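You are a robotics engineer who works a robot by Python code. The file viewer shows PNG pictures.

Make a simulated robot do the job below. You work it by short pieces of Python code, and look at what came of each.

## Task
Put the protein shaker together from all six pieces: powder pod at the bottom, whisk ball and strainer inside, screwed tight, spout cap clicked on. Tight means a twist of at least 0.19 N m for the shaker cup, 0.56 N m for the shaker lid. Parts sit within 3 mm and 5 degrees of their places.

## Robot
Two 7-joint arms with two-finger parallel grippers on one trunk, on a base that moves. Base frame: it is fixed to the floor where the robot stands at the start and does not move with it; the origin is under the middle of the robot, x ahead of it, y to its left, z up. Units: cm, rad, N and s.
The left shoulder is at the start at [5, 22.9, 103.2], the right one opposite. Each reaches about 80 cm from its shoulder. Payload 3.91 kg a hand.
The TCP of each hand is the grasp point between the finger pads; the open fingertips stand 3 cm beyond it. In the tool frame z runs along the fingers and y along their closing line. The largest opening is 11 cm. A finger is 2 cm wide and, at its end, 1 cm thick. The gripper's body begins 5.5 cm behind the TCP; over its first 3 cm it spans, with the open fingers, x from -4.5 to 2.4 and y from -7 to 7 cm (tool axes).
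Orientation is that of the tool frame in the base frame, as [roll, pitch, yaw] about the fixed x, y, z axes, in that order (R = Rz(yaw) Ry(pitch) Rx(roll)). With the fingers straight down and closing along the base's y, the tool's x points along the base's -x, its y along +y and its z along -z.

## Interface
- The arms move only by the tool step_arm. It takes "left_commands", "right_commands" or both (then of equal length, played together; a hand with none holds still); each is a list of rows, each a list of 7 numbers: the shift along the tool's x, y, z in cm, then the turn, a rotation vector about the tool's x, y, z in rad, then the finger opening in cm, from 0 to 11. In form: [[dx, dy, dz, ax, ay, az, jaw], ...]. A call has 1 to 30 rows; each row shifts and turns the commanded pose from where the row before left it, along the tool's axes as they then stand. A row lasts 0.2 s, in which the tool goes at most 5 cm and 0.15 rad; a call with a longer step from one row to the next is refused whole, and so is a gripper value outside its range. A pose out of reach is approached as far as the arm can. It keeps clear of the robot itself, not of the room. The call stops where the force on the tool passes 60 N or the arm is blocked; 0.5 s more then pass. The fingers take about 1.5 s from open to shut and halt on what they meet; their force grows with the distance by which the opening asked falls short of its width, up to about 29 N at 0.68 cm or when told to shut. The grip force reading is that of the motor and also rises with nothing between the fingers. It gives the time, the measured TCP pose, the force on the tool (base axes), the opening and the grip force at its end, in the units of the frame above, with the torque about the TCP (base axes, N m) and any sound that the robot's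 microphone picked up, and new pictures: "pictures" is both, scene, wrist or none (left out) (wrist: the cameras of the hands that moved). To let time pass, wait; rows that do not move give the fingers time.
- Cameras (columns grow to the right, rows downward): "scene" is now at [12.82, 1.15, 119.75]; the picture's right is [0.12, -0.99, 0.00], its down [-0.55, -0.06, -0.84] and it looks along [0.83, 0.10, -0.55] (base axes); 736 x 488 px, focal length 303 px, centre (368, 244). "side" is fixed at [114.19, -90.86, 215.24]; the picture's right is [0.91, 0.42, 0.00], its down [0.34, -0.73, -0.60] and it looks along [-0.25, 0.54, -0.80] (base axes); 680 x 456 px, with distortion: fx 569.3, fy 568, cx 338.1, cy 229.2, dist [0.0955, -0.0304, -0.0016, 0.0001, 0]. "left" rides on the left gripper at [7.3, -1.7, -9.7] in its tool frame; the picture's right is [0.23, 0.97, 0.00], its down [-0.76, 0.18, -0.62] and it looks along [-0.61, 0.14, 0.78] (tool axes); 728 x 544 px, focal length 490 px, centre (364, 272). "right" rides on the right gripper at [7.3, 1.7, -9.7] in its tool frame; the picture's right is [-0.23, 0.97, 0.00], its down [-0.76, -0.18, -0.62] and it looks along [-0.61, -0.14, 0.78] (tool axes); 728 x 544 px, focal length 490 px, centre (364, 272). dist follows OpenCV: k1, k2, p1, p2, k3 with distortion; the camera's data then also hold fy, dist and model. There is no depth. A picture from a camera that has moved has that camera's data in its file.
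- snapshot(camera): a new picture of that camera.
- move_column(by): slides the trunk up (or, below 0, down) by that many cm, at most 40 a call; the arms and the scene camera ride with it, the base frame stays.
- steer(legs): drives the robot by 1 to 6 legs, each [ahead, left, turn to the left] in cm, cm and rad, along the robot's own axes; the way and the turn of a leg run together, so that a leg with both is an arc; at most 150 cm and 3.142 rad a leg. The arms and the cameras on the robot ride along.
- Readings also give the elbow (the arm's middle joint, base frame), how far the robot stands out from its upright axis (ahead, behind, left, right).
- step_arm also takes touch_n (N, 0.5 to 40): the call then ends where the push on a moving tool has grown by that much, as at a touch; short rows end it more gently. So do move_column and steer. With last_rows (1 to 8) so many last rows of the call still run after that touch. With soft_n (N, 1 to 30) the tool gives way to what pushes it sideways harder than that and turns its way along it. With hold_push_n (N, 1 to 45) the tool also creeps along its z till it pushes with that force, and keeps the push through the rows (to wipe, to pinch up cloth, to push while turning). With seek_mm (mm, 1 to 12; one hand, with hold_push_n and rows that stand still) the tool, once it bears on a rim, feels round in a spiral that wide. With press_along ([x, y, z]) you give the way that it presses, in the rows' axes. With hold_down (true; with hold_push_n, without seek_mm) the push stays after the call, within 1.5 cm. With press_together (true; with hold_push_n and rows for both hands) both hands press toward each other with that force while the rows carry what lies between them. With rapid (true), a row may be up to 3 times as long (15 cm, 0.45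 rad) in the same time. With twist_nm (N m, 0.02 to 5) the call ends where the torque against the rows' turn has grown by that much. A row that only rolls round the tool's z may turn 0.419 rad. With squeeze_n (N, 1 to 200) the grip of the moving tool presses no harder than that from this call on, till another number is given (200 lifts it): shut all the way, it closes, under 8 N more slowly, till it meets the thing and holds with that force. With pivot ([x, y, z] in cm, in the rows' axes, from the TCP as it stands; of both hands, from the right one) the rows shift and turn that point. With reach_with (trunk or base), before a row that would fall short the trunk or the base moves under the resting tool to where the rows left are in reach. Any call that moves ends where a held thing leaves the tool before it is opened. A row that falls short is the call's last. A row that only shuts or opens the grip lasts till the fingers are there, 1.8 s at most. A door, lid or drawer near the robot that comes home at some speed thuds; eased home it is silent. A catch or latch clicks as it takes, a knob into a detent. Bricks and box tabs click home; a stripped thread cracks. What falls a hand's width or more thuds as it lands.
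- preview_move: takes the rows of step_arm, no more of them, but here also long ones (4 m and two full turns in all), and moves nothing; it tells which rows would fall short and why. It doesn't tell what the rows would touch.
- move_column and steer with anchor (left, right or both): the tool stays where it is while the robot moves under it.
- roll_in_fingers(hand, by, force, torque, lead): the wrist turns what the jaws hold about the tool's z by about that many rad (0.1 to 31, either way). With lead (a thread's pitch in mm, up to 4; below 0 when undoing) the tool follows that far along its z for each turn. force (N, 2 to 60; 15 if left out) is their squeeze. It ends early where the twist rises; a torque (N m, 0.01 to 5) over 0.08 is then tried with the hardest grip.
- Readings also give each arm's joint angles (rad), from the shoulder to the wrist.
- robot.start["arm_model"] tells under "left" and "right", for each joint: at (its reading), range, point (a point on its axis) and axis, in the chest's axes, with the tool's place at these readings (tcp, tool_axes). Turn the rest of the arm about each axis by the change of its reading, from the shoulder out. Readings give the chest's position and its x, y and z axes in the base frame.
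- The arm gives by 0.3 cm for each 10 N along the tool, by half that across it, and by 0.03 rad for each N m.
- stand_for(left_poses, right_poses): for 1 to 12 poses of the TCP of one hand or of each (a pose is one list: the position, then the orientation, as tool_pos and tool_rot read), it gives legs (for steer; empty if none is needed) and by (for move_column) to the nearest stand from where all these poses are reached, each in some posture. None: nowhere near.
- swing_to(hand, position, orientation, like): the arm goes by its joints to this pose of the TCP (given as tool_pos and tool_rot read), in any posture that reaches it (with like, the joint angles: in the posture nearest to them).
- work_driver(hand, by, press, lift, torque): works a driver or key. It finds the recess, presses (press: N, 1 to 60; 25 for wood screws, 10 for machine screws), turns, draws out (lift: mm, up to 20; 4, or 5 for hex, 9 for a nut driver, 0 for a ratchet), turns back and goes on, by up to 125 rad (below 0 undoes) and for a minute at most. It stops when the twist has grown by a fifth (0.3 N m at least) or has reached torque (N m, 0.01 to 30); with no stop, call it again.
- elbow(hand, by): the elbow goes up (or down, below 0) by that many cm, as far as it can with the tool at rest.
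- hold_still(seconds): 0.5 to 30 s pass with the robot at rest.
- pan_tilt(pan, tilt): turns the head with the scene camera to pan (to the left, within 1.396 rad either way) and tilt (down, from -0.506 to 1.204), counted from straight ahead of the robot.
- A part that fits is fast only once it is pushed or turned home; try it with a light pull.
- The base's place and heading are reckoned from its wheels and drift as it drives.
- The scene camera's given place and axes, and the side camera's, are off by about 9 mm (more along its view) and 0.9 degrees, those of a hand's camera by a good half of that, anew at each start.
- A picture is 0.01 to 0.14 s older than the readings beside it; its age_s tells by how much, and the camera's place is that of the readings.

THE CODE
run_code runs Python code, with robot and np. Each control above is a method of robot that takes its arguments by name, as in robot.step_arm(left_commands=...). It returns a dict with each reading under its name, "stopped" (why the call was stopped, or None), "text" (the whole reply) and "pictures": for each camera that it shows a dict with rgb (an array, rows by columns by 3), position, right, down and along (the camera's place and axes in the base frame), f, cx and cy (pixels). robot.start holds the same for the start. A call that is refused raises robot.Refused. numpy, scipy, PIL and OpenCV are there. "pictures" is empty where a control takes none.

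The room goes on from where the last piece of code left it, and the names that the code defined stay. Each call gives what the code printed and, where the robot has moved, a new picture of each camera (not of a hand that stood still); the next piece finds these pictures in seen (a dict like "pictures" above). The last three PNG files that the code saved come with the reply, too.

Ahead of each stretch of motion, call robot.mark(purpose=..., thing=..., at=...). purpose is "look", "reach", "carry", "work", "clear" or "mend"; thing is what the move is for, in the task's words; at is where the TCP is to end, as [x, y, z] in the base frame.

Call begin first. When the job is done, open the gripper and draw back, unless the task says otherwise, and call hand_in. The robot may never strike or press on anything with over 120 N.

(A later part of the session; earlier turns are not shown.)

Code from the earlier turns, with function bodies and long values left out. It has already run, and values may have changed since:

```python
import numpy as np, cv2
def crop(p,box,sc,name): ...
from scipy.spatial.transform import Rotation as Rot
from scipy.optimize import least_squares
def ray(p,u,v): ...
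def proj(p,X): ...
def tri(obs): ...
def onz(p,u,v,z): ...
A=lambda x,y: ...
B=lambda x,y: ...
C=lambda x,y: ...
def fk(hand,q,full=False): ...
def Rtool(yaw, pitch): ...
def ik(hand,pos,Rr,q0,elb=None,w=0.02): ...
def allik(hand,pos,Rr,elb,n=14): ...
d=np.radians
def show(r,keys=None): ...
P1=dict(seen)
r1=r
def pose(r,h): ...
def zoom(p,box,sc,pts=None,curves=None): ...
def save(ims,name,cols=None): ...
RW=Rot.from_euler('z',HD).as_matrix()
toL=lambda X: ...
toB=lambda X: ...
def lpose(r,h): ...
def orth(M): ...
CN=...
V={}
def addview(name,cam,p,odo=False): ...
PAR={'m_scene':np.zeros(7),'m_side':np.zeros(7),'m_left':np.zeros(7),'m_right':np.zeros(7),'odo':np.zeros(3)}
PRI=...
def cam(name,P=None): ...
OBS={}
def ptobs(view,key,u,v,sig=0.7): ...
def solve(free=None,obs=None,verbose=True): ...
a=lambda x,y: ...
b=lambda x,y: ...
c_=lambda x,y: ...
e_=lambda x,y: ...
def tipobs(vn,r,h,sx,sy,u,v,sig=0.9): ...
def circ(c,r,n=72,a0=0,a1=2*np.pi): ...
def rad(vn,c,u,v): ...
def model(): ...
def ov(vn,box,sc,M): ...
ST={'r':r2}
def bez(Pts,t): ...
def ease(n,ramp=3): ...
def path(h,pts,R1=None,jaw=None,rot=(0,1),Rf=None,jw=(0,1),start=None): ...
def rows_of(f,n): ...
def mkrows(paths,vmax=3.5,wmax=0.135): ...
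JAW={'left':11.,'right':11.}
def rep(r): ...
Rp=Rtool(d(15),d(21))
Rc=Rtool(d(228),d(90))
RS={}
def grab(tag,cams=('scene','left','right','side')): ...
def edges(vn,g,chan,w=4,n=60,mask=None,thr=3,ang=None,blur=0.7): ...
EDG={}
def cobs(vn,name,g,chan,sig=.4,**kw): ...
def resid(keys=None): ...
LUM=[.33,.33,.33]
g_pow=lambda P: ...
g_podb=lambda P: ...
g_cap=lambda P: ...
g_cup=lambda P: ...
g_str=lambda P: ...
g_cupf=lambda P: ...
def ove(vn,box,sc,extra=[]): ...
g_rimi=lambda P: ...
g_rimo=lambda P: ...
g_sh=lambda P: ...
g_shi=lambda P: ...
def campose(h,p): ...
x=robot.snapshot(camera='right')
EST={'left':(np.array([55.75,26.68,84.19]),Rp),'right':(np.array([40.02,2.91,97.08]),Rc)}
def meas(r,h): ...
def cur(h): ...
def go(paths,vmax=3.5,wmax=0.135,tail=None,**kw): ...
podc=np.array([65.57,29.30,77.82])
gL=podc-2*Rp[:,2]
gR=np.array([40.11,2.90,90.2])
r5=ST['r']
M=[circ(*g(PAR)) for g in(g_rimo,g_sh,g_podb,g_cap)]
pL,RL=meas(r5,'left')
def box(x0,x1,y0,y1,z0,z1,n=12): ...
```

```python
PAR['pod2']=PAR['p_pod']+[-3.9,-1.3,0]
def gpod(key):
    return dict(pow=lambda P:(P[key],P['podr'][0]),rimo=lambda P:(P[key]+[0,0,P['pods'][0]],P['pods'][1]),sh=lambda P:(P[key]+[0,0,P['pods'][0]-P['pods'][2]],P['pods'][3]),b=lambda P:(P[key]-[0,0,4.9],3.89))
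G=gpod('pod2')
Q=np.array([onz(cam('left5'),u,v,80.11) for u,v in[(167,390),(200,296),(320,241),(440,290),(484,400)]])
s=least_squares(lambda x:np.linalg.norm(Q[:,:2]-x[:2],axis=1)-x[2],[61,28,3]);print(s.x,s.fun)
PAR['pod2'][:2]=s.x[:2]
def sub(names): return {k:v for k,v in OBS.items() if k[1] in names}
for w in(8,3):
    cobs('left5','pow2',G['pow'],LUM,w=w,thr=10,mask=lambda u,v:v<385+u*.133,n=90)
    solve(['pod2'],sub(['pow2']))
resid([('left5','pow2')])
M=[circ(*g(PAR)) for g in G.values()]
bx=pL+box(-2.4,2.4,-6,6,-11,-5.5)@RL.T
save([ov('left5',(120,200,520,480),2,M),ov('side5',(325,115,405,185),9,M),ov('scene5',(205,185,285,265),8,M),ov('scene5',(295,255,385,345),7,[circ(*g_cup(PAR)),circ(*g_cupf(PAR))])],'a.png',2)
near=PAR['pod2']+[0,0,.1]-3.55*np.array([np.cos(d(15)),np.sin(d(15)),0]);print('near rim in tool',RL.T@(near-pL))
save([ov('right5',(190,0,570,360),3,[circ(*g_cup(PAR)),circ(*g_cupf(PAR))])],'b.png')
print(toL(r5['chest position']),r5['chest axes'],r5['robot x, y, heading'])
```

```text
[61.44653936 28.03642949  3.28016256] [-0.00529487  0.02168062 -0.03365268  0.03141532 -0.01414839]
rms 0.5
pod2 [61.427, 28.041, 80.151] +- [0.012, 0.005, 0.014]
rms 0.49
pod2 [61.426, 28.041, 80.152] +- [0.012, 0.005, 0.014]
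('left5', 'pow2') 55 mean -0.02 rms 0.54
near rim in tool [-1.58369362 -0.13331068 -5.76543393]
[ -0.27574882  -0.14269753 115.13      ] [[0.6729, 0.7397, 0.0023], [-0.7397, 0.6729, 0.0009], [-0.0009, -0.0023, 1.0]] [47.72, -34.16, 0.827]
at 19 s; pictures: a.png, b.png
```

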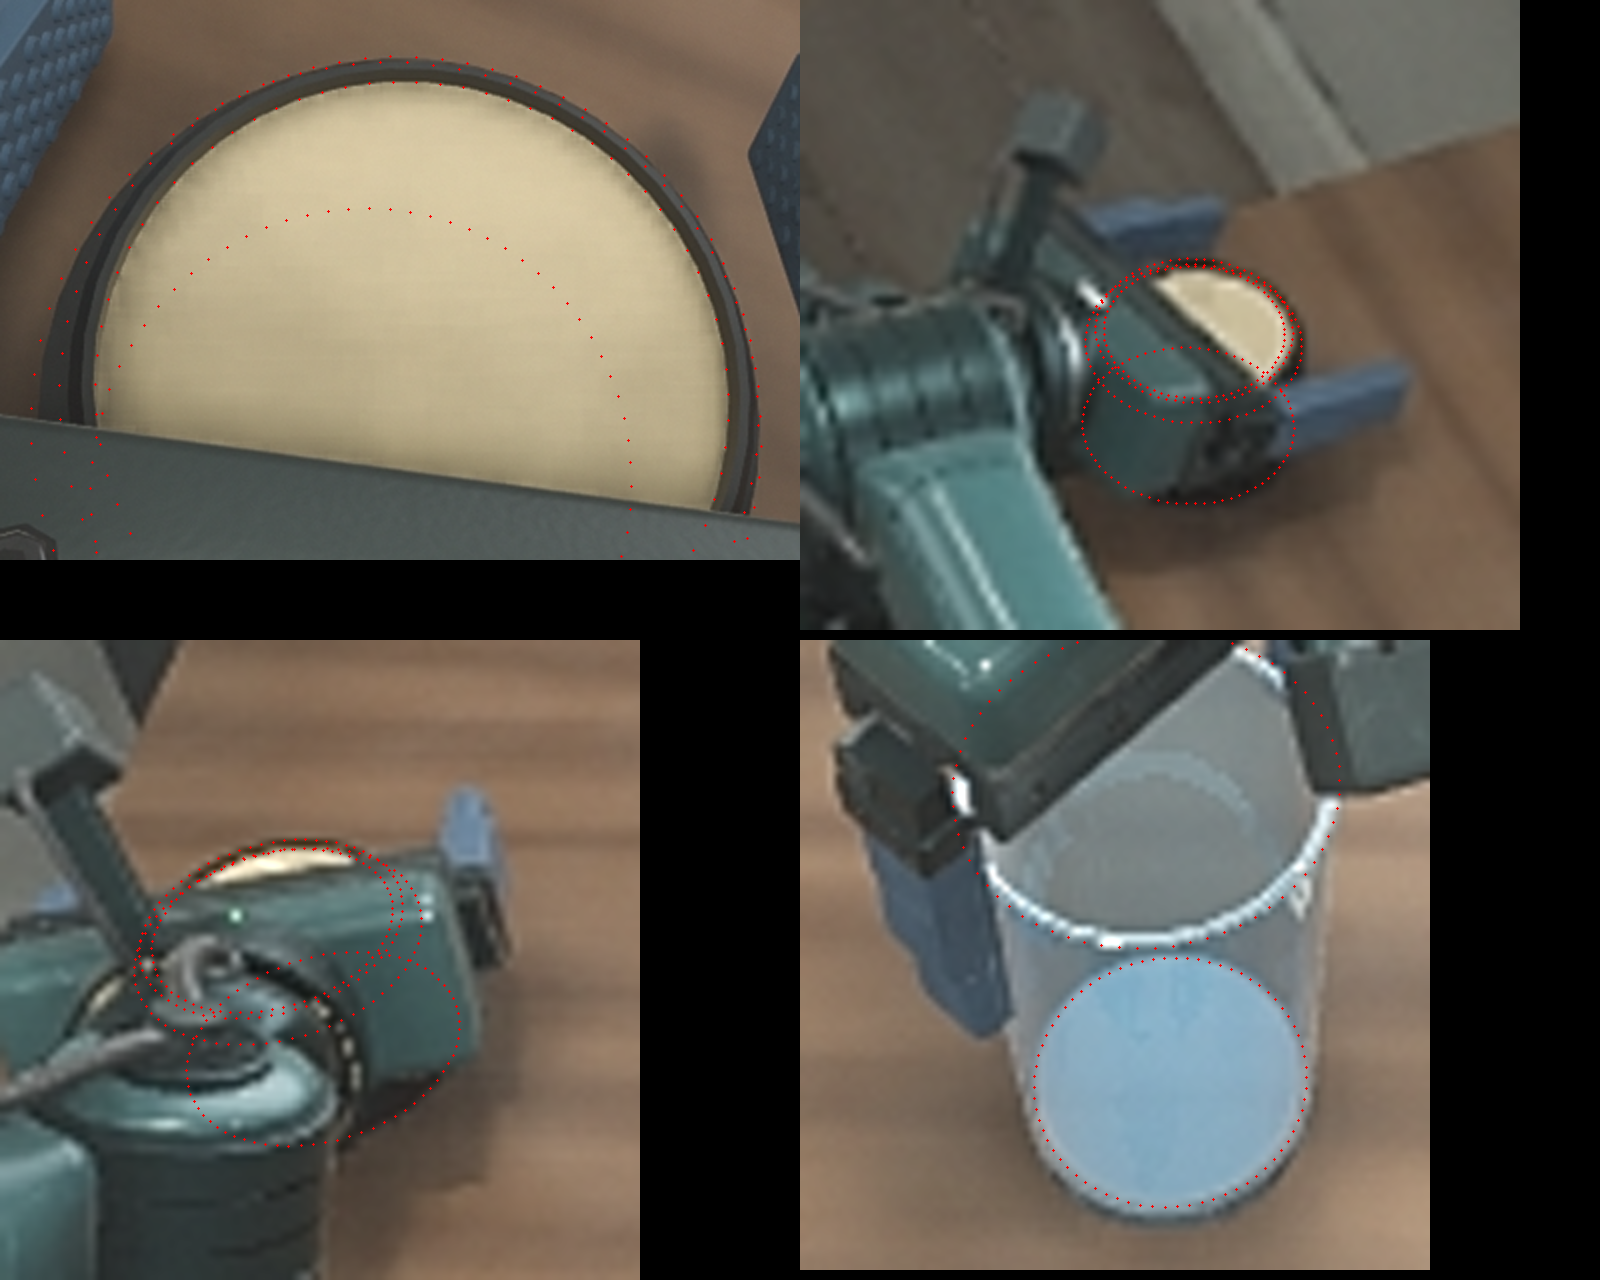

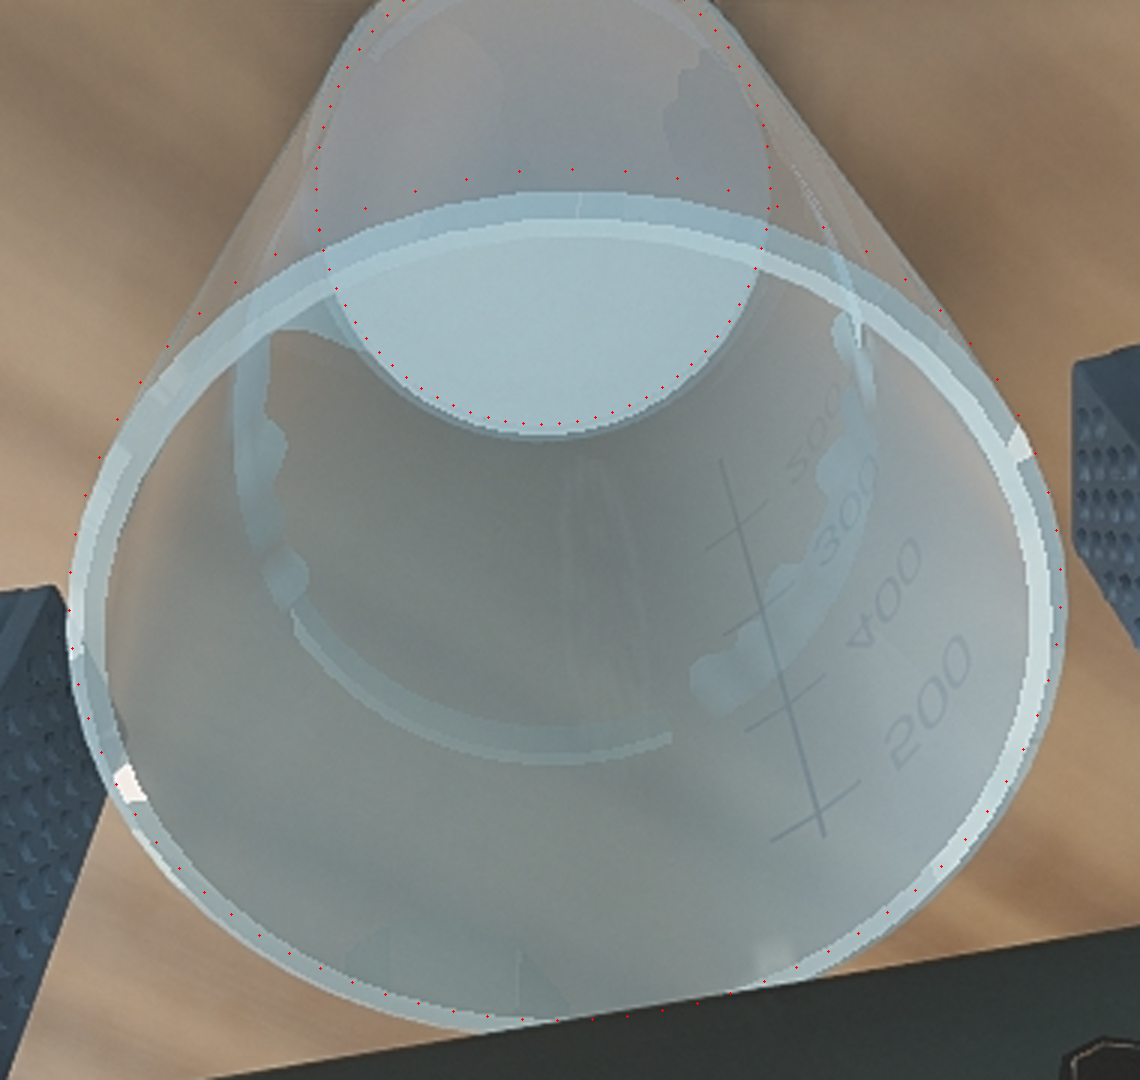

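```python
EST['left']=(gL.copy(),Rp)
podc=np.array([61.43,28.04,77.82]);gL2=podc-2*Rp[:,2]
robot.mark(purpose='mend',thing='powder pod',at=toB(gL2).tolist())
r=go({'left':path('left',[gL+[-.6,-.2,2.0],gL2+[0,0,1.2],gL2+[0,0,.2]],Rp)},vmax=1.6)
```

```text
t 20.0 stopped: None
  left [59.73 27.52 78.82] z [ 0.902  0.244 -0.355] yaw 15.2 F [-0.3  0.4  0.4] T [ 0.02  0.03 -0.03] w 9.49 g 0.1 q [ 0.93  0.72 -1.61  1.47 -0.32 -1.04 -1.2 ] elb [ 25.  42. 101.]
  right [40.24  3.02 90.12] z [ 0.001 -0.001 -1.   ] yaw -132.2 F [ 1.  -0.7 -0.2] T [-0.03  0.03 -0.05] w 10.01 g 0.2 q [ 1.54  0.17 -1.73  1.66 -1.61  1.41 -2.48] elb [ 36. -26. 114.]
  | left joints allow a turn about the tool's z of: [2.443, -5.061]
  | chest position: [47.66, -33.71, 115.24]
  est left [59.68 27.56 78.78] meas-cmd [0.1  0.01 0.09]
at 20 s; pictures: scene, left, side
```

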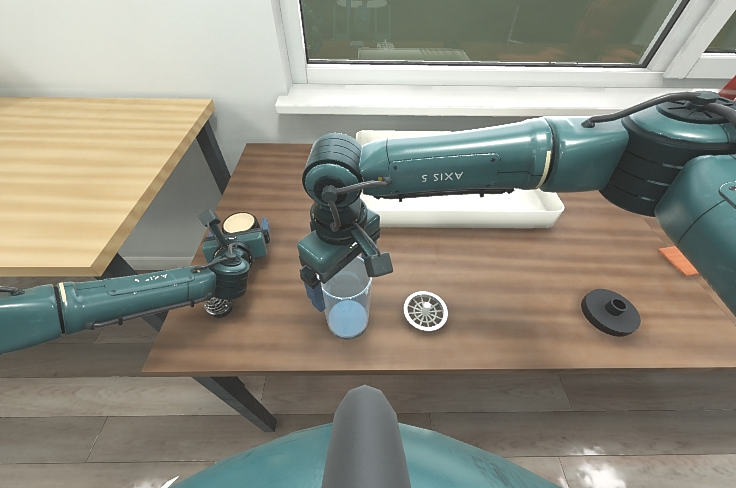

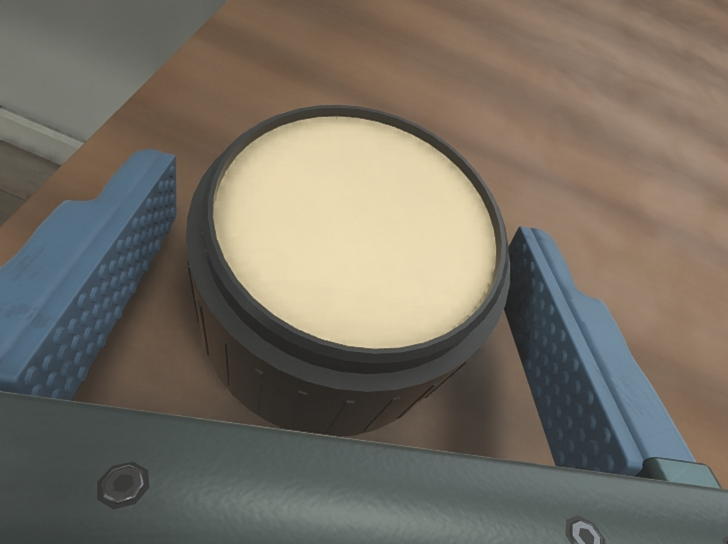

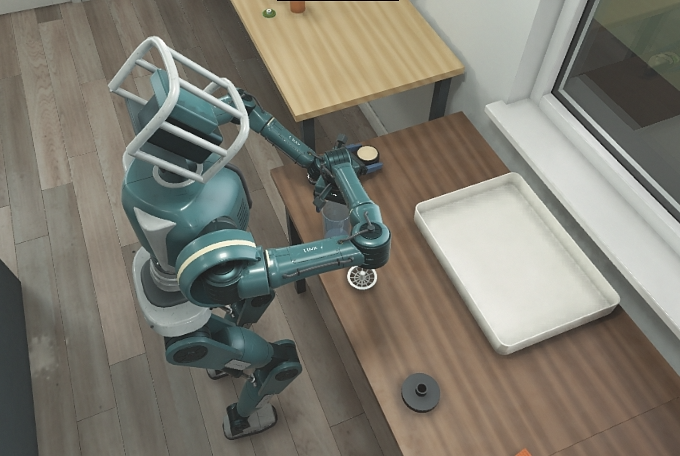

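```python
def grab(tag,cams=('scene','left','right','side')):
    RS[tag]=ST['r']
    for c in cams:
        addview(c+tag,c,robot.snapshot(camera=c)['pictures'][c])
        if c!='side':
            PAR['e_'+c+tag]=np.zeros(6);PRI['e_'+c+tag]=(np.zeros(6),[.06,.06,.06,.001,.001,.001])
def toolpose(vn):
    v=V[vn];h=v['cam'];e=PAR.get('e_'+vn,np.zeros(6));Rc_=cv2.Rodrigues(e[3:])[0]@v['R0'];Rr=Rc_@CN[h][1].T
    return v['p0']+e[:3]-Rr@CN[h][0],Rr
def intool(vn,X):
    p,Rr=toolpose(vn);return Rr.T@(X-p)
grab('6')
del OBS['left5','pow2']
for k in('e_scene5','e_left5'): PAR.pop(k)
PAR['rimi']=np.array([3.35]);PAR['pods'][0]=.2
g_rimi=lambda P:(P['p_pod']+[0,0,P['pods'][0]],P['rimi'][0])
for vn in('left0','left1','left3','left4'): cobs(vn,'rimi',g_rimi,LUM,w=3,thr=10,ang=(-35,35),n=16)
mR=lambda u,v:v<400-u*.17
for w in(9,3):
    cobs('left6','pow2',G['pow'],LUM,w=w,thr=10,ang=(100,260),n=40)
    cobs('left6','rimo2',G['rimo'],[-1,0,0],w=w,thr=4,ang=(140,220),n=16)
    if w==3:
        cobs('left6','rimo',G['rimo'],LUM,w=w+2,thr=2,ang=(-80,80),n=30);cobs('left6','sh',G['sh'],LUM,w=w+2,thr=2,ang=(-55,55),n=30)
    for vn in('right5','right6'):
        cobs(vn,'cup',g_cup,[0,0,1],w=w,thr=6,mask=mR);cobs(vn,'cupf',g_cupf,[0,0,1],w=min(w,5),thr=6,ang=(100,260),n=30,sig=.6)
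    solve(verbose=w==3)
resid([k for k in EDG if k[0] in('left6','right4','right5','right6')])
print({k:v.round(3).tolist() for k,v in PAR.items() if k[:2]=='e_'})
print('pod',intool('left6',PAR['pod2']*[1,1,0]+[0,0,PAR['zt'][0]+2.7]),'cup',intool('right6',PAR['p_cup']),intool('right6',PAR['p_cupf']),toolpose('right6')[0])
```

```text
no edges left6 rimo2
rms 0.67
m_scene [0.084, -0.891, 1.247, -0.0, 0.01, -0.008, 0.004] +- [0.071, 0.076, 0.103, 0.001, 0.001, 0.001, 0.003]
m_side [1.046, -0.016, 0.812, -0.008, -0.008, -0.009, 0.001] +- [0.638, 0.62, 0.88, 0.004, 0.004, 0.004, 0.004]
m_left [0.503, -0.385, 0.46, 0.011, -0.005, 0.002, 0.006] +- [0.02, 0.042, 0.079, 0.001, 0.001, 0.001, 0.003]
m_right [-0.468, 0.612, -0.308, 0.003, 0.005, 0.002, -0.004] +- [0.025, 0.042, 0.084, 0.002, 0.001, 0.001, 0.003]
odo [0.048, -0.505, 0.003] +- [0.06, 0.129, 0.002]
tip [0.968, 5.587, 2.936] +- [0.008, 0.022, 0.05]
p_pod [65.421, 29.259, 80.138] +- [0.063, 0.036, 0.089]
p_cap [49.939, 28.925, 76.652] +- [0.053, 0.041, 0.103]
p_ball [42.425, 27.803, 77.592] +- [0.07, 0.07, 0.119]
p_cup [40.119, 2.918, 89.882] +- [0.042, 0.03, 0.085]
p_cupf [40.121, 2.938, 75.917] +- [0.044, 0.035, 0.139]
p_str [41.622, -11.986, 75.903] +- [0.089, 0.054, 0.213]
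p_spout [41.664, -48.027, 78.621] +- [0.176, 0.23, 0.261]
p_c1 [30.205, 37.314, 75.351] +- [0.116, 0.139, 0.157]
p_c2 [101.317, 37.983, 75.346] +- [0.283, 0.138, 0.169]
p_c3 [42.942, 44.71, 87.66] +- [0.082, 0.083, 0.148]
zt [75.393] +- [0.1]
podr [3.308, 3.841] +- [0.015, 0.022]
capr [1.78] +- [0.008]
cupr [4.29, 3.684] +- [0.015, 0.026]
strr [4.271] +- [0.032]
pods [0.205, 3.483, 0.684, 3.877] +- [0.016, 0.012, 0.009, 0.013]
pod2 [60.994, 27.938, 79.944] +- [0.086, 0.064, 0.085]
rimi [3.18] +- [0.012]
('right4', 'cup') 60 mean 0.04 rms 0.25
('right4', 'cupf') 29 mean 0.16 rms 0.29
('left6', 'pow2') 38 mean 0.17 rms 0.84
('right5', 'cup') 50 mean 0.01 rms 0.60
('right5', 'cupf') 29 mean 0.05 rms 0.23
('right6', 'cup') 50 mean 0.03 rms 0.76
('right6', 'cupf') 28 mean -0.20 rms 0.26
('left6', 'rimo2') 16 mean 0.15 rms 0.95
('left6', 'rimo') 17 mean 0.60 rms 2.98
('left6', 'sh') 4 mean -3.58 rms 3.58
{'e_left3': [0.013, 0.012, -0.021, -0.0, 0.001, -0.0], 'e_scene4': [-0.004, -0.001, -0.002, -0.0, 0.0, -0.0], 'e_left4': [-0.053, -0.054, 0.079, -0.001, 0.0, -0.0], 'e_right4': [-0.048, 0.015, 0.047, 0.001, 0.0, 0.0], 'e_right5': [-0.058, -0.024, -0.094, -0.0, 0.0, 0.0], 'e_scene6': [-0.0, -0.0, 0.0, -0.0, 0.0, -0.0], 'e_left6': [0.0, 0.0, 0.0, 0.002, -0.002, -0.0], 'e_right6': [-0.04, -0.026, -0.019, -0.0, 0.001, 0.0]}
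pod [-0.20570337  0.04006361  1.45614298] cup [0.18206889 0.04651999 0.31086452] [ 0.18240367  0.08900066 14.27620962] [40.27461728  3.02205342 90.19349769]
at 20 s; pictures: none, as the robot has not moved
```

```python
for k in(('left6','rimo'),('left6','sh')): del OBS[k]
PAR['pods']=np.array([.2,3.55,.67,3.9])
for it,w in enumerate((5,4,3)):
    cobs('left6','pow2',G['pow'],LUM,w=w,thr=10,ang=(120,240),n=40)
    cobs('left6','rimo2',G['rimo'],[-1,0,0],w=w,thr=4,ang=(140,220),n=16)
    cobs('left6','sh2',G['sh'],[-1,0,0],w=w,thr=4,ang=(-105,-75),n=8)
    cobs('left6','rimo',G['rimo'],LUM,w=w+3,thr=2,ang=(-80,80),n=30);cobs('left6','sh',G['sh'],LUM,w=w+3,thr=2,ang=(-55,55),n=30)
    solve(verbose=it==2)
resid([k for k in EDG if k[0] in('left4','left6','right4','right5','right6')])
print('pod',intool('left6',PAR['pod2']*[1,1,0]+[0,0,PAR['zt'][0]+2.7]),'cup',intool('right6',PAR['p_cup']),intool('right6',PAR['p_cupf']),toolpose('right6')[0])
save([ove('left6',(170,90,530,450),3)],'a.png');save([ove('right6',(190,0,570,360),3)],'b.png')
```

```text
rms 0.71
m_scene [0.079, -0.84, 1.309, -0.0, 0.01, -0.008, 0.003] +- [0.071, 0.075, 0.103, 0.001, 0.001, 0.001, 0.003]
m_side [0.939, 0.052, 0.721, -0.008, -0.007, -0.009, 0.001] +- [0.638, 0.62, 0.881, 0.004, 0.004, 0.004, 0.004]
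m_left [0.477, -0.442, 0.504, 0.009, -0.004, 0.0, 0.006] +- [0.019, 0.041, 0.079, 0.001, 0.001, 0.001, 0.003]
m_right [-0.465, 0.574, -0.266, 0.002, 0.005, 0.002, -0.005] +- [0.025, 0.042, 0.084, 0.002, 0.001, 0.001, 0.003]
odo [0.034, -0.459, 0.003] +- [0.06, 0.13, 0.002]
tip [0.968, 5.587, 2.989] +- [0.008, 0.022, 0.05]
p_pod [65.52, 29.311, 80.052] +- [0.062, 0.035, 0.089]
p_cap [50.0, 28.952, 76.574] +- [0.053, 0.041, 0.103]
p_ball [42.46, 27.837, 77.507] +- [0.069, 0.07, 0.118]
p_cup [40.13, 2.925, 89.818] +- [0.042, 0.03, 0.085]
p_cupf [40.134, 2.946, 75.843] +- [0.044, 0.035, 0.138]
p_str [41.638, -11.992, 75.823] +- [0.088, 0.054, 0.214]
p_spout [41.664, -48.072, 78.55] +- [0.176, 0.231, 0.261]
p_c1 [30.228, 37.364, 75.253] +- [0.116, 0.139, 0.157]
p_c2 [101.526, 38.118, 75.238] +- [0.283, 0.139, 0.17]
p_c3 [42.944, 44.75, 87.604] +- [0.082, 0.083, 0.147]
zt [75.294] +- [0.1]
podr [3.307, 3.857] +- [0.017, 0.023]
capr [1.782] +- [0.008]
cupr [4.295, 3.689] +- [0.015, 0.026]
strr [4.274] +- [0.032]
pods [0.241, 3.443, 0.772, 3.915] +- [0.018, 0.012, 0.008, 0.013]
pod2 [60.978, 27.892, 79.979] +- [0.086, 0.064, 0.084]
rimi [3.215] +- [0.013]
('left4', 'pow') 30 mean -0.36 rms 0.43
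('left4', 'podb') 30 mean -0.12 rms 0.17
('right4', 'cup') 60 mean 0.04 rms 0.25
('left4', 'rimi') 16 mean 0.27 rms 0.31
('left4', 'rimo') 28 mean -2.38 rms 2.39
('left4', 'rimo2') 12 mean 0.01 rms 0.16
('left4', 'sh') 27 mean 1.86 rms 1.87
('left4', 'shi') 30 mean -0.46 rms 0.55
('left4', 'sh2') 8 mean 0.29 rms 0.39
('left4', 'sh3') 8 mean 0.38 rms 0.50
('right4', 'cupf') 29 mean 0.16 rms 0.29
('left6', 'pow2') 40 mean 0.29 rms 0.33
('right5', 'cup') 50 mean 0.01 rms 0.60
('right5', 'cupf') 29 mean 0.05 rms 0.23
('right6', 'cup') 50 mean 0.03 rms 0.76
('right6', 'cupf') 28 mean -0.20 rms 0.26
('left6', 'rimo2') 16 mean -0.03 rms 0.92
('left6', 'rimo') 20 mean 1.20 rms 1.25
('left6', 'sh') 29 mean -1.10 rms 1.60
('left6', 'sh2') 8 mean -0.02 rms 0.08
pod [-0.30531762  0.05589085  1.47215913] cup [0.17509248 0.04574524 0.37421365] [ 0.17346644  0.08793306 14.34927258] [40.28045371  3.02417631 90.19269673]
at 20 s; pictures: a.png, b.png
```

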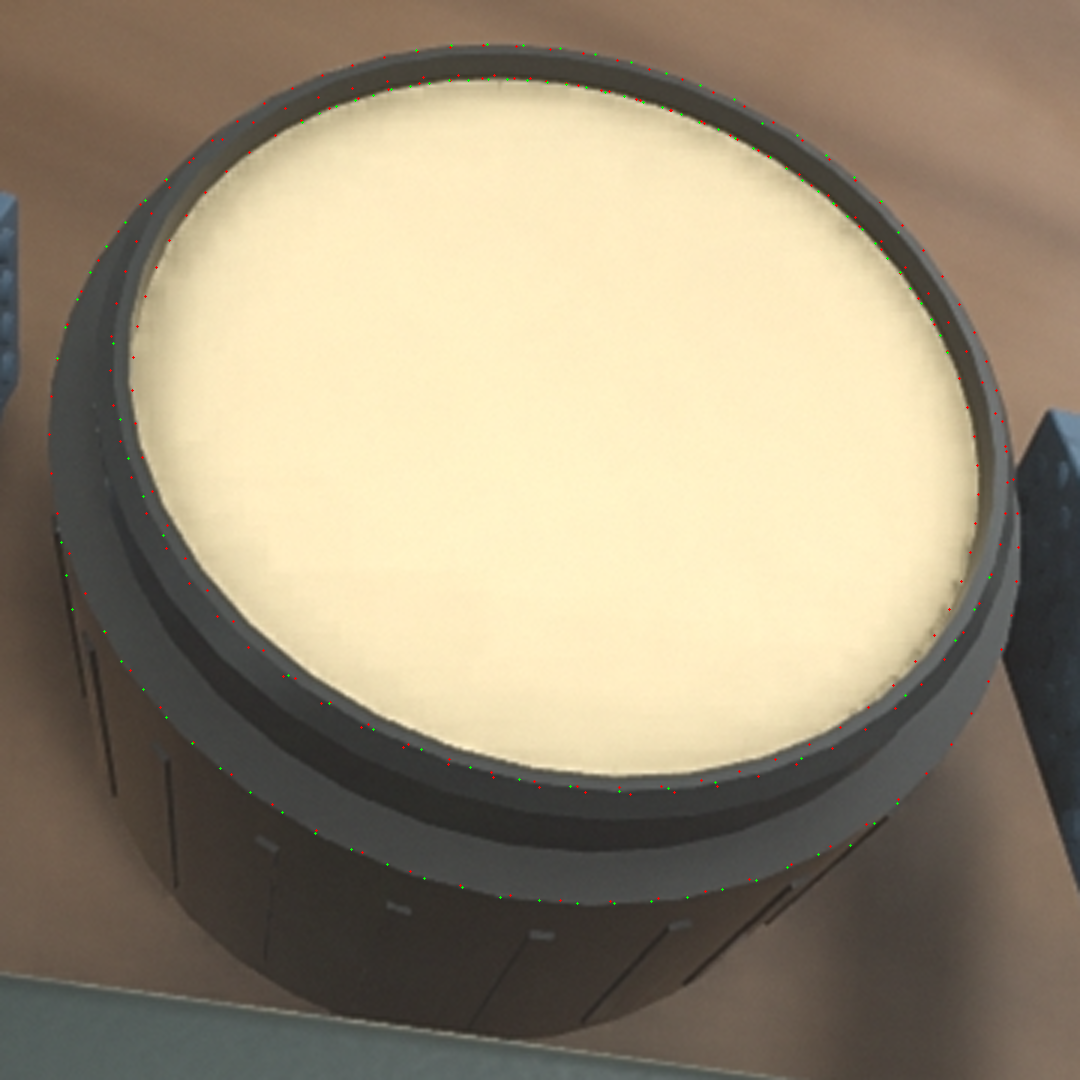

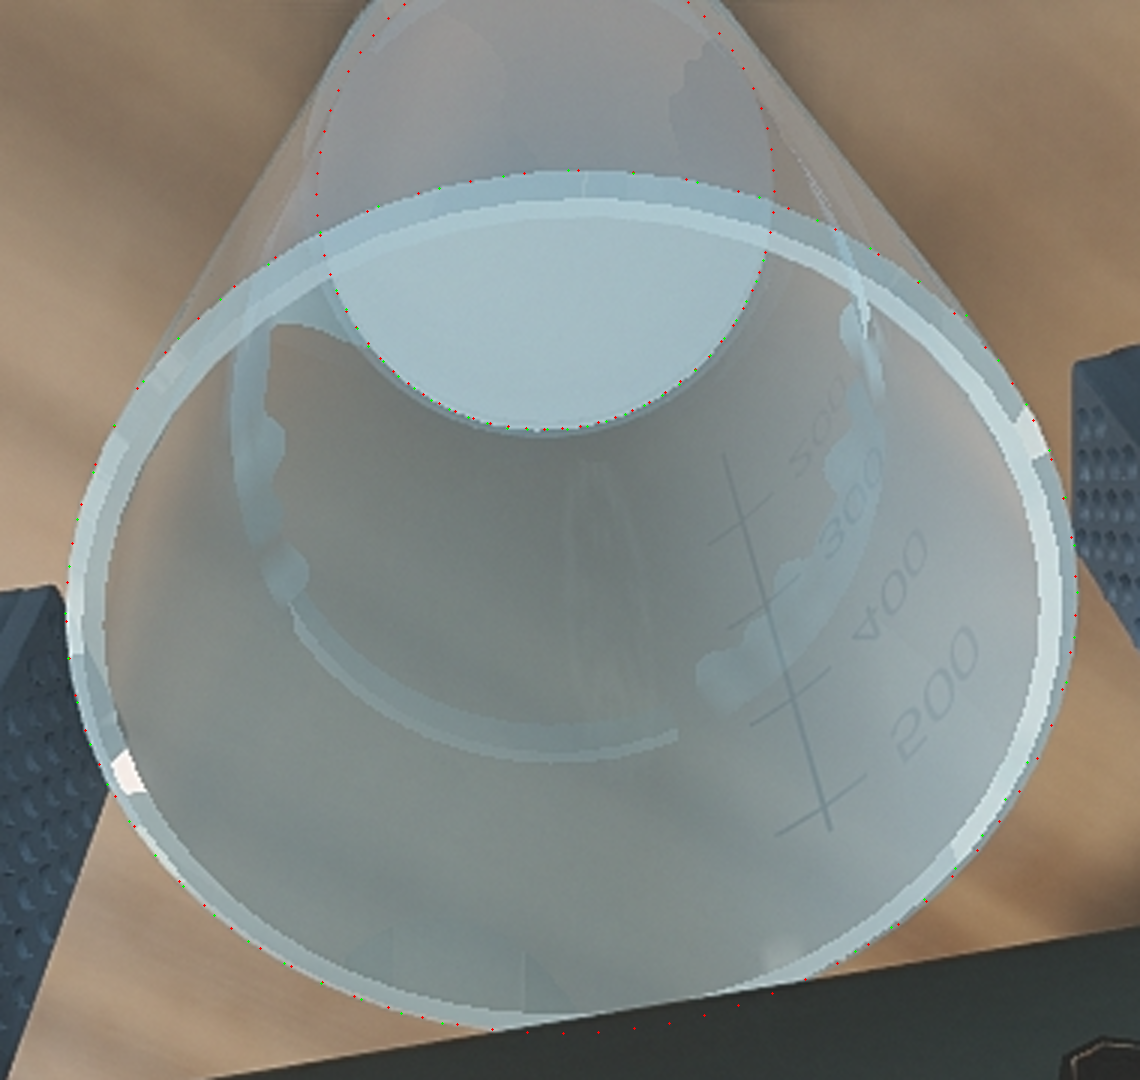

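```python
for k in(('left6','rimo'),('left4','rimo'),('left4','shi')): del OBS[k]
cobs('left6','sh',G['sh'],LUM,w=4,thr=2,ang=(-55,55),n=30)
solve(verbose=False)
resid([k for k in EDG if k[0] in('left4','left6')])
for k in('m_left','m_right','tip','zt','pods','podr','pod2','p_pod','p_cup','p_ball','p_cap','p_str'):print(k,PAR[k].round(3))
dl=intool('left6',PAR['pod2']*[1,1,0]+[0,0,PAR['zt'][0]+2.65])-[0,0,2];dr=intool('right6',PAR['p_cup'])*[1,1,0]
print(dl,dr)
assert np.linalg.norm(dl)<1 and np.linalg.norm(dr)<.4
robot.mark(purpose='reach',thing='powder pod and shaker cup',at=toB(EST['left'][0]+Rp@dl).tolist())
r=rep(robot.step_arm(left_commands=[[*dl*.6,0,0,0,9.2],[*dl*.4,0,0,0,8.8],[0,0,0,0,0,0,8.4],[0,0,0,0,0,0,6.6]],right_commands=[[*dr*.6,0,0,0,9.8],[*dr*.4,0,0,0,9.5],[0,0,0,0,0,0,9.1],[0,0,0,0,0,0,7.3]],pictures='wrist'))
JAW.update(left=6.6,right=7.3)
for h in EST: EST[h]=meas(r,h)
```

```text
('left4', 'pow') 30 mean -0.20 rms 0.25
('left4', 'podb') 30 mean -0.04 rms 0.12
('left4', 'rimi') 16 mean 0.13 rms 0.18
('left4', 'rimo2') 12 mean 0.39 rms 0.42
('left4', 'sh') 27 mean 0.01 rms 0.12
('left4', 'sh2') 8 mean -0.02 rms 0.07
('left4', 'sh3') 8 mean -0.02 rms 0.13
('left6', 'pow2') 40 mean 0.18 rms 0.23
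('left6', 'rimo2') 16 mean -0.04 rms 0.93
('left6', 'sh') 29 mean -0.14 rms 0.71
('left6', 'sh2') 8 mean 0.08 rms 0.11
m_left [ 0.47  -0.439  0.546  0.009 -0.003  0.     0.002]
m_right [-0.466  0.582 -0.273  0.002  0.005  0.002 -0.005]
tip [0.967 5.585 2.972]
zt [75.334]
pods [0.285 3.382 0.781 3.877]
podr [3.294 3.87 ]
pod2 [60.866 27.879 80.035]
p_pod [65.528 29.304 80.109]
p_cup [40.132  2.925 89.839]
p_ball [42.435 27.831 77.55 ]
p_cap [49.97  28.946 76.603]
p_str [ 41.643 -11.989  75.85 ]
[-0.33274071  0.04477327 -0.61536237] [0.17513965 0.04544511 0.        ]
t 22.1 stopped: None
  left [59.02 27.34 78.8 ] z [ 0.902  0.244 -0.357] yaw 15.2 F [-0.6  0.2  0.4] T [ 0.01 -0.   -0.01] w 7.65 g 28.7 q [ 0.92  0.73 -1.61  1.5  -0.33 -1.06 -1.2 ] elb [ 25.  42. 100.]
  right [39.95  2.85 90.18] z [ 0.001 -0.001 -1.   ] yaw -132.3 F [ 0.4 -0.7 -1.3] T [0.04 0.02 0.  ] w 8.44 g 29.3 q [ 1.54  0.18 -1.73  1.68 -1.62  1.41 -2.48] elb [ 36. -26. 114.]
  | left_mean force: [0.14, -0.17, 0.19]
  | right_mean force: [0.02, -0.22, -0.17]
  | left joints allow a turn about the tool's z of: [2.443, -5.061]
  | right joints allow a turn about the tool's z of: [5.411, -0.524]
  | chest position: [47.67, -33.72, 115.24]
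at 22 s; pictures: scene, right, left, side
```

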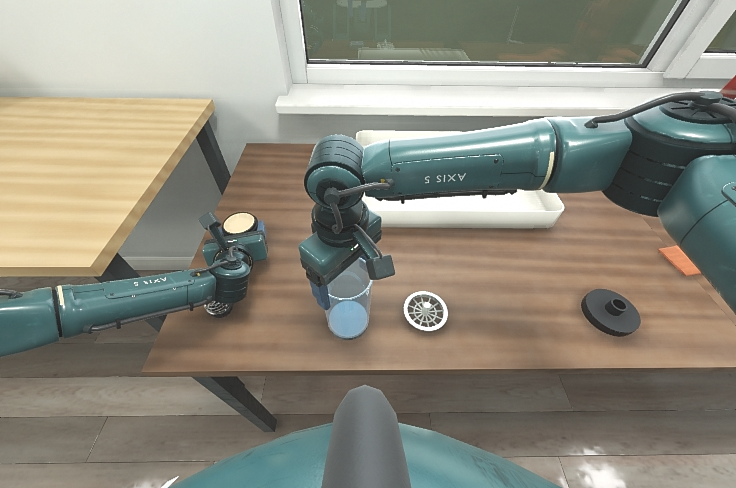

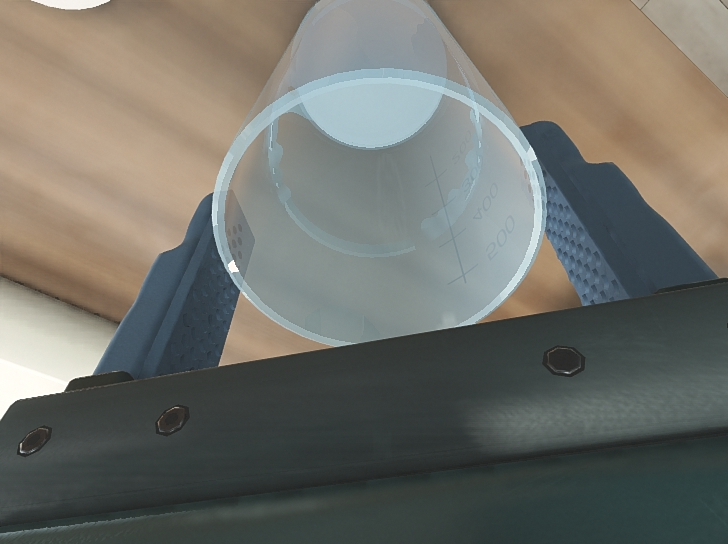

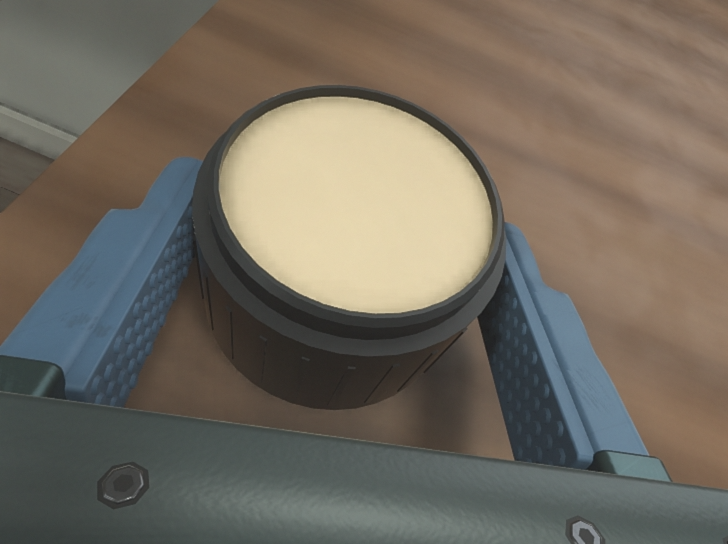

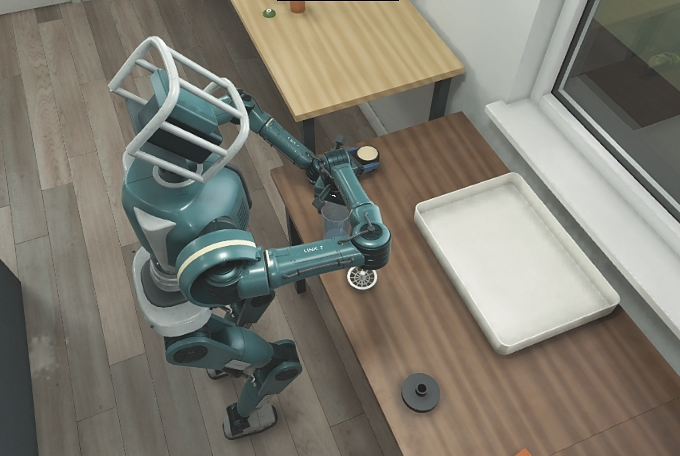

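```python
grab('7')
W=np.array([47.,7.])
pL0,RL0=EST['left'];pR0,RR0=EST['right'];print(EST)
RL0=orth(RL0+Rp);EST['left']=(pL0,RL0)
Rh=Rot.from_euler('z',d(-42)).as_matrix()@RL0
hold=np.r_[W-1.867*Rh[:2,2]/np.linalg.norm(Rh[:2,2]),pL0[2]]
def handpts(h,w):
    sg=-1 if h=='left' else 1
    c=cam(h+'T');Rc_=np.c_[c['right'],c['down'],c['along']]
    return np.vstack([box(-2.4,2.4,-7,7,-11,-5.5),box(-4.5,-2.4,-2.5,2.5,-11,-5.5),box(-1,1,w/2,w/2+1,0,3),box(-1,1,-w/2-1,-w/2,0,3),box(-1,1,w/2,w/2+1.5,-5.5,0),box(-1,1,-w/2-1.5,-w/2,-5.5,0),c['position']+box(-1.6,1.6,-1.6,1.6,-3.2,0)@Rc_.T,box(-3.5,3.5,-3.5,3.5,-22.5,-11)])
def cyl_d(X,c,r,z0,z1):
    dr=np.linalg.norm(X[:,:2]-c[:2],axis=1)-r;dz=np.maximum(z0-X[:,2],X[:,2]-z1)
    return np.where((dr<0)&(dz<0),np.maximum(dr,dz),np.hypot(np.maximum(dr,0),np.maximum(dz,0))).min()
paths={'left':path('left',[pL0+[0,0,8],np.r_[49,18,pL0[2]+6],hold+[-.5,1,2],hold+[0,0,.35]],Rh,rot=(.12,.95)),
       'right':path('right',[pR0+[0,0,7],np.r_[W-[0,2],pR0[2]+11],np.r_[W,pR0[2]+10],np.r_[W,pR0[2]+7.5]],Rc)}
podT=np.vstack([(circ([*PAR['pod2'][:2],z],3.9,24)-pL0)@RL0 for z in(75.3,80.3)])
HL=np.vstack([handpts('left',7.8),podT]);HR=handpts('right',8.6)
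from scipy.spatial import cKDTree
for t in np.linspace(0,1,16):
    a_,Ra,_=paths['left'](t);b_,Rb,_=paths['right'](t);X=a_+HL@Ra.T
    print(round(t,2),a_.round(1),b_.round(1),'cup %.1f ball %.1f cap %.1f hands %.1f'%(cyl_d(X,b_,4.3,b_[2]-15,b_[2]),cyl_d(X,PAR['p_ball'],2.4,75,79.9),cyl_d(X,PAR['p_cap'],1.8,75,76.6),cKDTree(X).query(b_+HR@Rb.T)[0].min()))
rows=mkrows(paths,3);print(len(rows['left_commands']),robot.preview_move(**rows)['text'])
```

```text
{'left': (array([59.02779034, 27.31725846, 78.77623858]), array([[ 0.34329288,  0.26139014,  0.9021226 ],
       [ 0.09568631, -0.96522914,  0.24326289],
       [ 0.93434155,  0.00281037, -0.35636775]])), 'right': (array([39.92046746,  2.81223487, 90.20136265]), array([[-6.72172313e-01, -7.40391704e-01,  2.12269273e-03],
       [-7.40394452e-01,  6.72171842e-01, -1.03443594e-03],
       [-6.60926492e-04, -2.26694912e-03, -9.99997212e-01]]))}
0.0 [59.  27.3 78.8] [39.9  2.8 90.2] cup 11.1 ball 0.4 cap 0.1 hands 11.6
0.07 [58.8 27.1 80.7] [40.1  2.9 92. ] cup 10.9 ball 2.1 cap 1.8 hands 11.2
0.13 [58.1 26.4 82.1] [40.5  3.  93.6] cup 10.5 ball 2.5 cap 3.2 hands 10.5
0.2 [57.1 25.4 83. ] [41.2  3.3 95. ] cup 10.3 ball 3.0 cap 4.2 hands 10.3
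0.27 [55.9 24.1 83.6] [42.   3.6 96.3] cup 8.3 ball 3.2 cap 4.9 hands 10.0
0.33 [54.5 22.5 83.9] [42.8  3.9 97.3] cup 6.5 ball 3.4 cap 5.0 hands 9.6
0.4 [53.  20.8 83.9] [43.6  4.3 98.2] cup 5.0 ball 3.7 cap 5.4 hands 7.8
0.47 [51.6 18.9 83.7] [44.4  4.7 98.8] cup 3.2 ball 3.8 cap 6.2 hands 6.8
0.53 [50.2 17.  83.3] [45.1  5.2 99.2] cup 1.1 ball 3.6 cap 7.3 hands 7.1
0.6 [48.9 15.2 82.8] [45.7  5.6 99.5] cup -0.2 ball 3.7 cap 8.4 hands 6.6
0.67 [47.7 13.4 82.2] [46.2  5.9 99.6] cup 0.0 ball 4.4 cap 9.7 hands 4.8
0.73 [46.8 11.8 81.5] [46.6  6.3 99.5] cup 0.7 ball 5.3 cap 10.5 hands 3.8
0.8 [46.1 10.3 80.9] [46.8  6.6 99.2] cup 1.3 ball 6.1 cap 11.3 hands 3.6
0.87 [45.6  9.2 80.2] [46.9  6.8 98.8] cup 1.8 ball 6.8 cap 11.8 hands 3.4
0.93 [45.3  8.3 79.6] [47.   6.9 98.3] cup 2.1 ball 7.0 cap 12.1 hands 3.2
1.0 [45.3  7.8 79.1] [47.   7.  97.7] cup 1.8 ball 7.2 cap 12.3 hands 2.9
15 every row is in reach
at 22 s; pictures: scene, side
```

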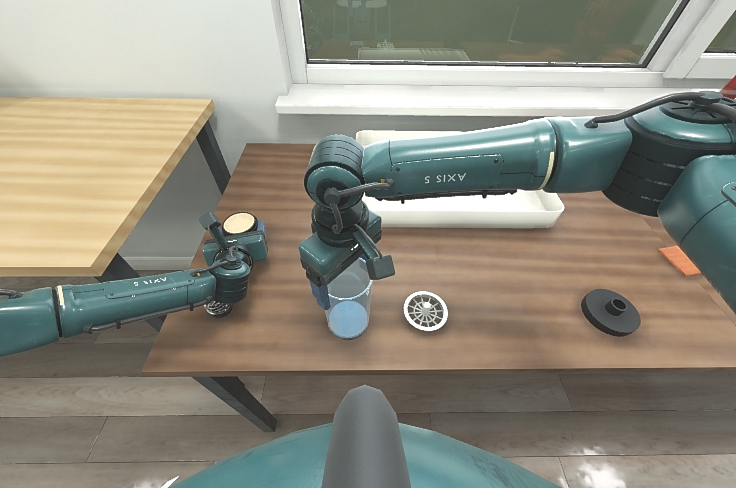

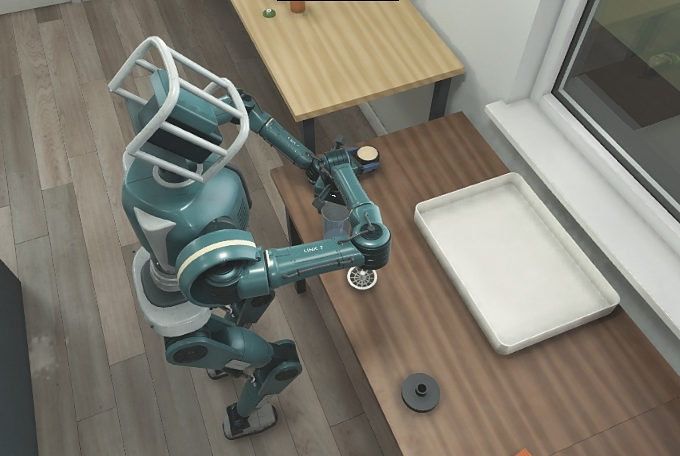

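```python
paths={'left':path('left',[pL0+[0,0,8],np.r_[49,18,pL0[2]+5],hold+[-.5,1,1.5],hold+[0,0,.25]],Rh,rot=(.12,.95)),
       'right':path('right',[pR0+[0,0,6],np.r_[48,-3,pR0[2]+9],np.r_[52,-1,pR0[2]+10],np.r_[W+[1.5,-1.5],pR0[2]+9],np.r_[W,pR0[2]+6.6]],Rc)}
cl=[]
for t in np.linspace(0,1,21):
    a_,Ra,_=paths['left'](t);b_,Rb,_=paths['right'](t);X=a_+HL@Ra.T
    cl.append([cyl_d(X,b_,4.3,b_[2]-15,b_[2]),cyl_d(X,PAR['p_ball'],2.4,75,79.9)])
cl=np.array(cl);print(cl.T.round(1))
assert cl[:,0].min()>1.0
robot.mark(purpose='carry',thing='powder pod and shaker cup',at=toB(np.r_[W,pR0[2]+4.5]).tolist())
r=go(paths,vmax=2.8)
```

```text
[[11.1 11.1 11.2 11.9 11.5 10.9 10.3  9.9  9.2  8.   6.8  5.8  4.4  2.9
   1.8  1.4  1.6  1.7  1.7  1.5  1.3]
 [ 0.4  1.7  2.2  2.5  2.8  3.   3.1  3.2  3.4  3.5  3.2  3.1  3.3  3.9
   4.6  5.4  6.1  6.6  6.9  6.9  7.2]]
t 25.7 stopped: None
  left [45.41  7.81 78.92] z [ 0.83  -0.43  -0.356] yaw -27.3 F [0.7 0.1 0.1] T [0.04 0.03 0.01] w 7.65 g 29.0 q [ 0.89  0.73 -1.81  1.89 -0.65 -0.85 -1.31] elb [24. 42. 99.]
  right [47.04  7.21 96.67] z [-0.003 -0.003 -1.   ] yaw -131.8 F [-0.3 -0.3 -1. ] T [ 0.03 -0.02 -0.01] w 8.44 g 28.6 q [ 1.63 -0.   -1.63  1.26 -1.5   1.53 -2.72] elb [ 36. -21. 117.]
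  | left joints allow a turn about the tool's z of: [2.269, -5.411]
  | right joints allow a turn about the tool's z of: [5.76, -0.175]
  | chest position: [47.67, -33.7, 115.25]
  est left [45.36  7.88 78.99] meas-cmd [ 0.05  0.06 -0.07]
  est right [47.02  7.06 96.78] meas-cmd [ 0.04  0.12 -0.05]
at 26 s; pictures: scene, right, left, side
```

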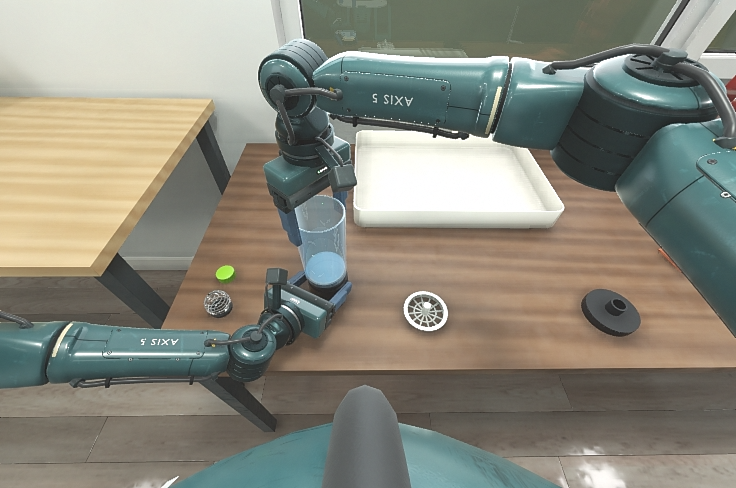

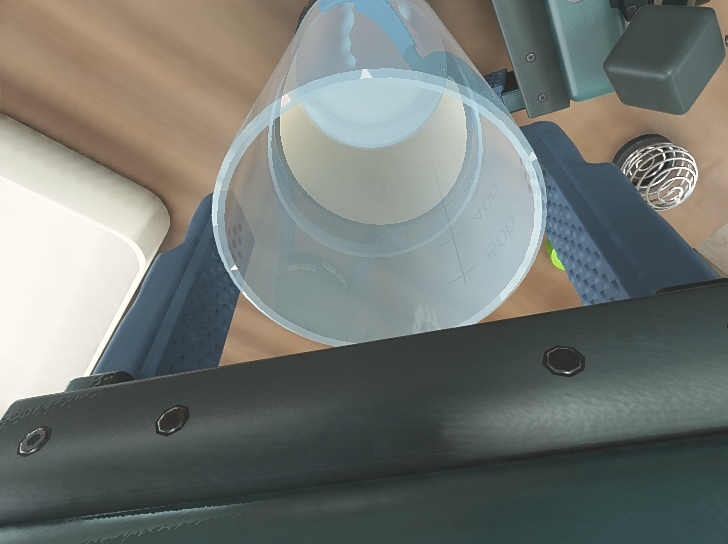

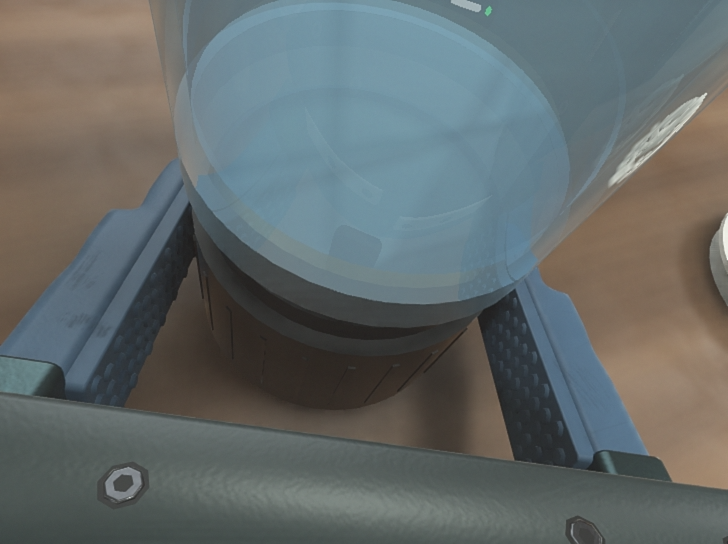

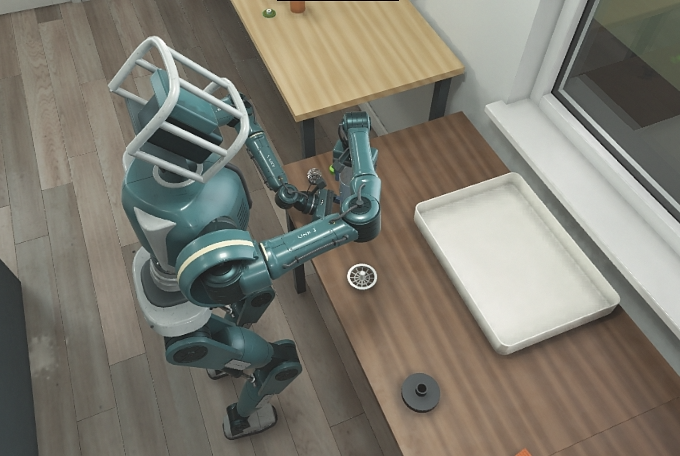

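```python
grab('8')
# pod in the hand, from picture 7
PAR['pod7']=PAR['pod2'].copy();G7=gpod('pod7')
for w in(7,3):
    cobs('left7','a',G7['pow'],LUM,w=w,thr=10,ang=(120,240),n=40)
    cobs('left7','b',G7['sh'],LUM,w=w,thr=2,ang=(-55,55),n=30)
    solve(['pod7'],{k:OBS[k] for k in(('left7','a'),('left7','b'))},verbose=False)
resid([('left7','a'),('left7','b')])
podT_=intool('left7',PAR['pod7']);p8,R8=toolpose('left8');pod8=p8+R8@podT_;print('pod7',PAR['pod7'],podT_,'pod8',pod8)
PAR['cf8']=np.array([47.03,7.06,82.4]);PAR['cs']=np.array([.55,3.9])
g8=lambda P:(P['cf8'],P['cupr'][1]);g8b=lambda P:(P['cf8']-[0,0,P['cs'][0]],P['cs'][1])
PAR['pod8']=pod8;G8=gpod('pod8')
save([ov('left8',(150,0,600,420),3,[circ(*g8(PAR)),circ(*g8b(PAR)),circ(*G8['sh'](PAR))])],'a.png')
save([ov('scene8',(285,225,365,315),9,[circ(*g8(PAR)),circ(*g8b(PAR)),circ(*G8['sh'](PAR))]),zoom(V['scene8'],(285,225,365,315),9)],'b.png')
```

```text
('left7', 'a') 40 mean 0.02 rms 0.15
('left7', 'b') 29 mean -0.04 rms 0.45
pod7 [60.83557748 27.82659914 79.88844612] [ 1.86188848 -0.01134175  1.33554607] pod8 [47.0015113   7.06325608 80.16418576]
at 26 s; pictures: a.png, b.png
```

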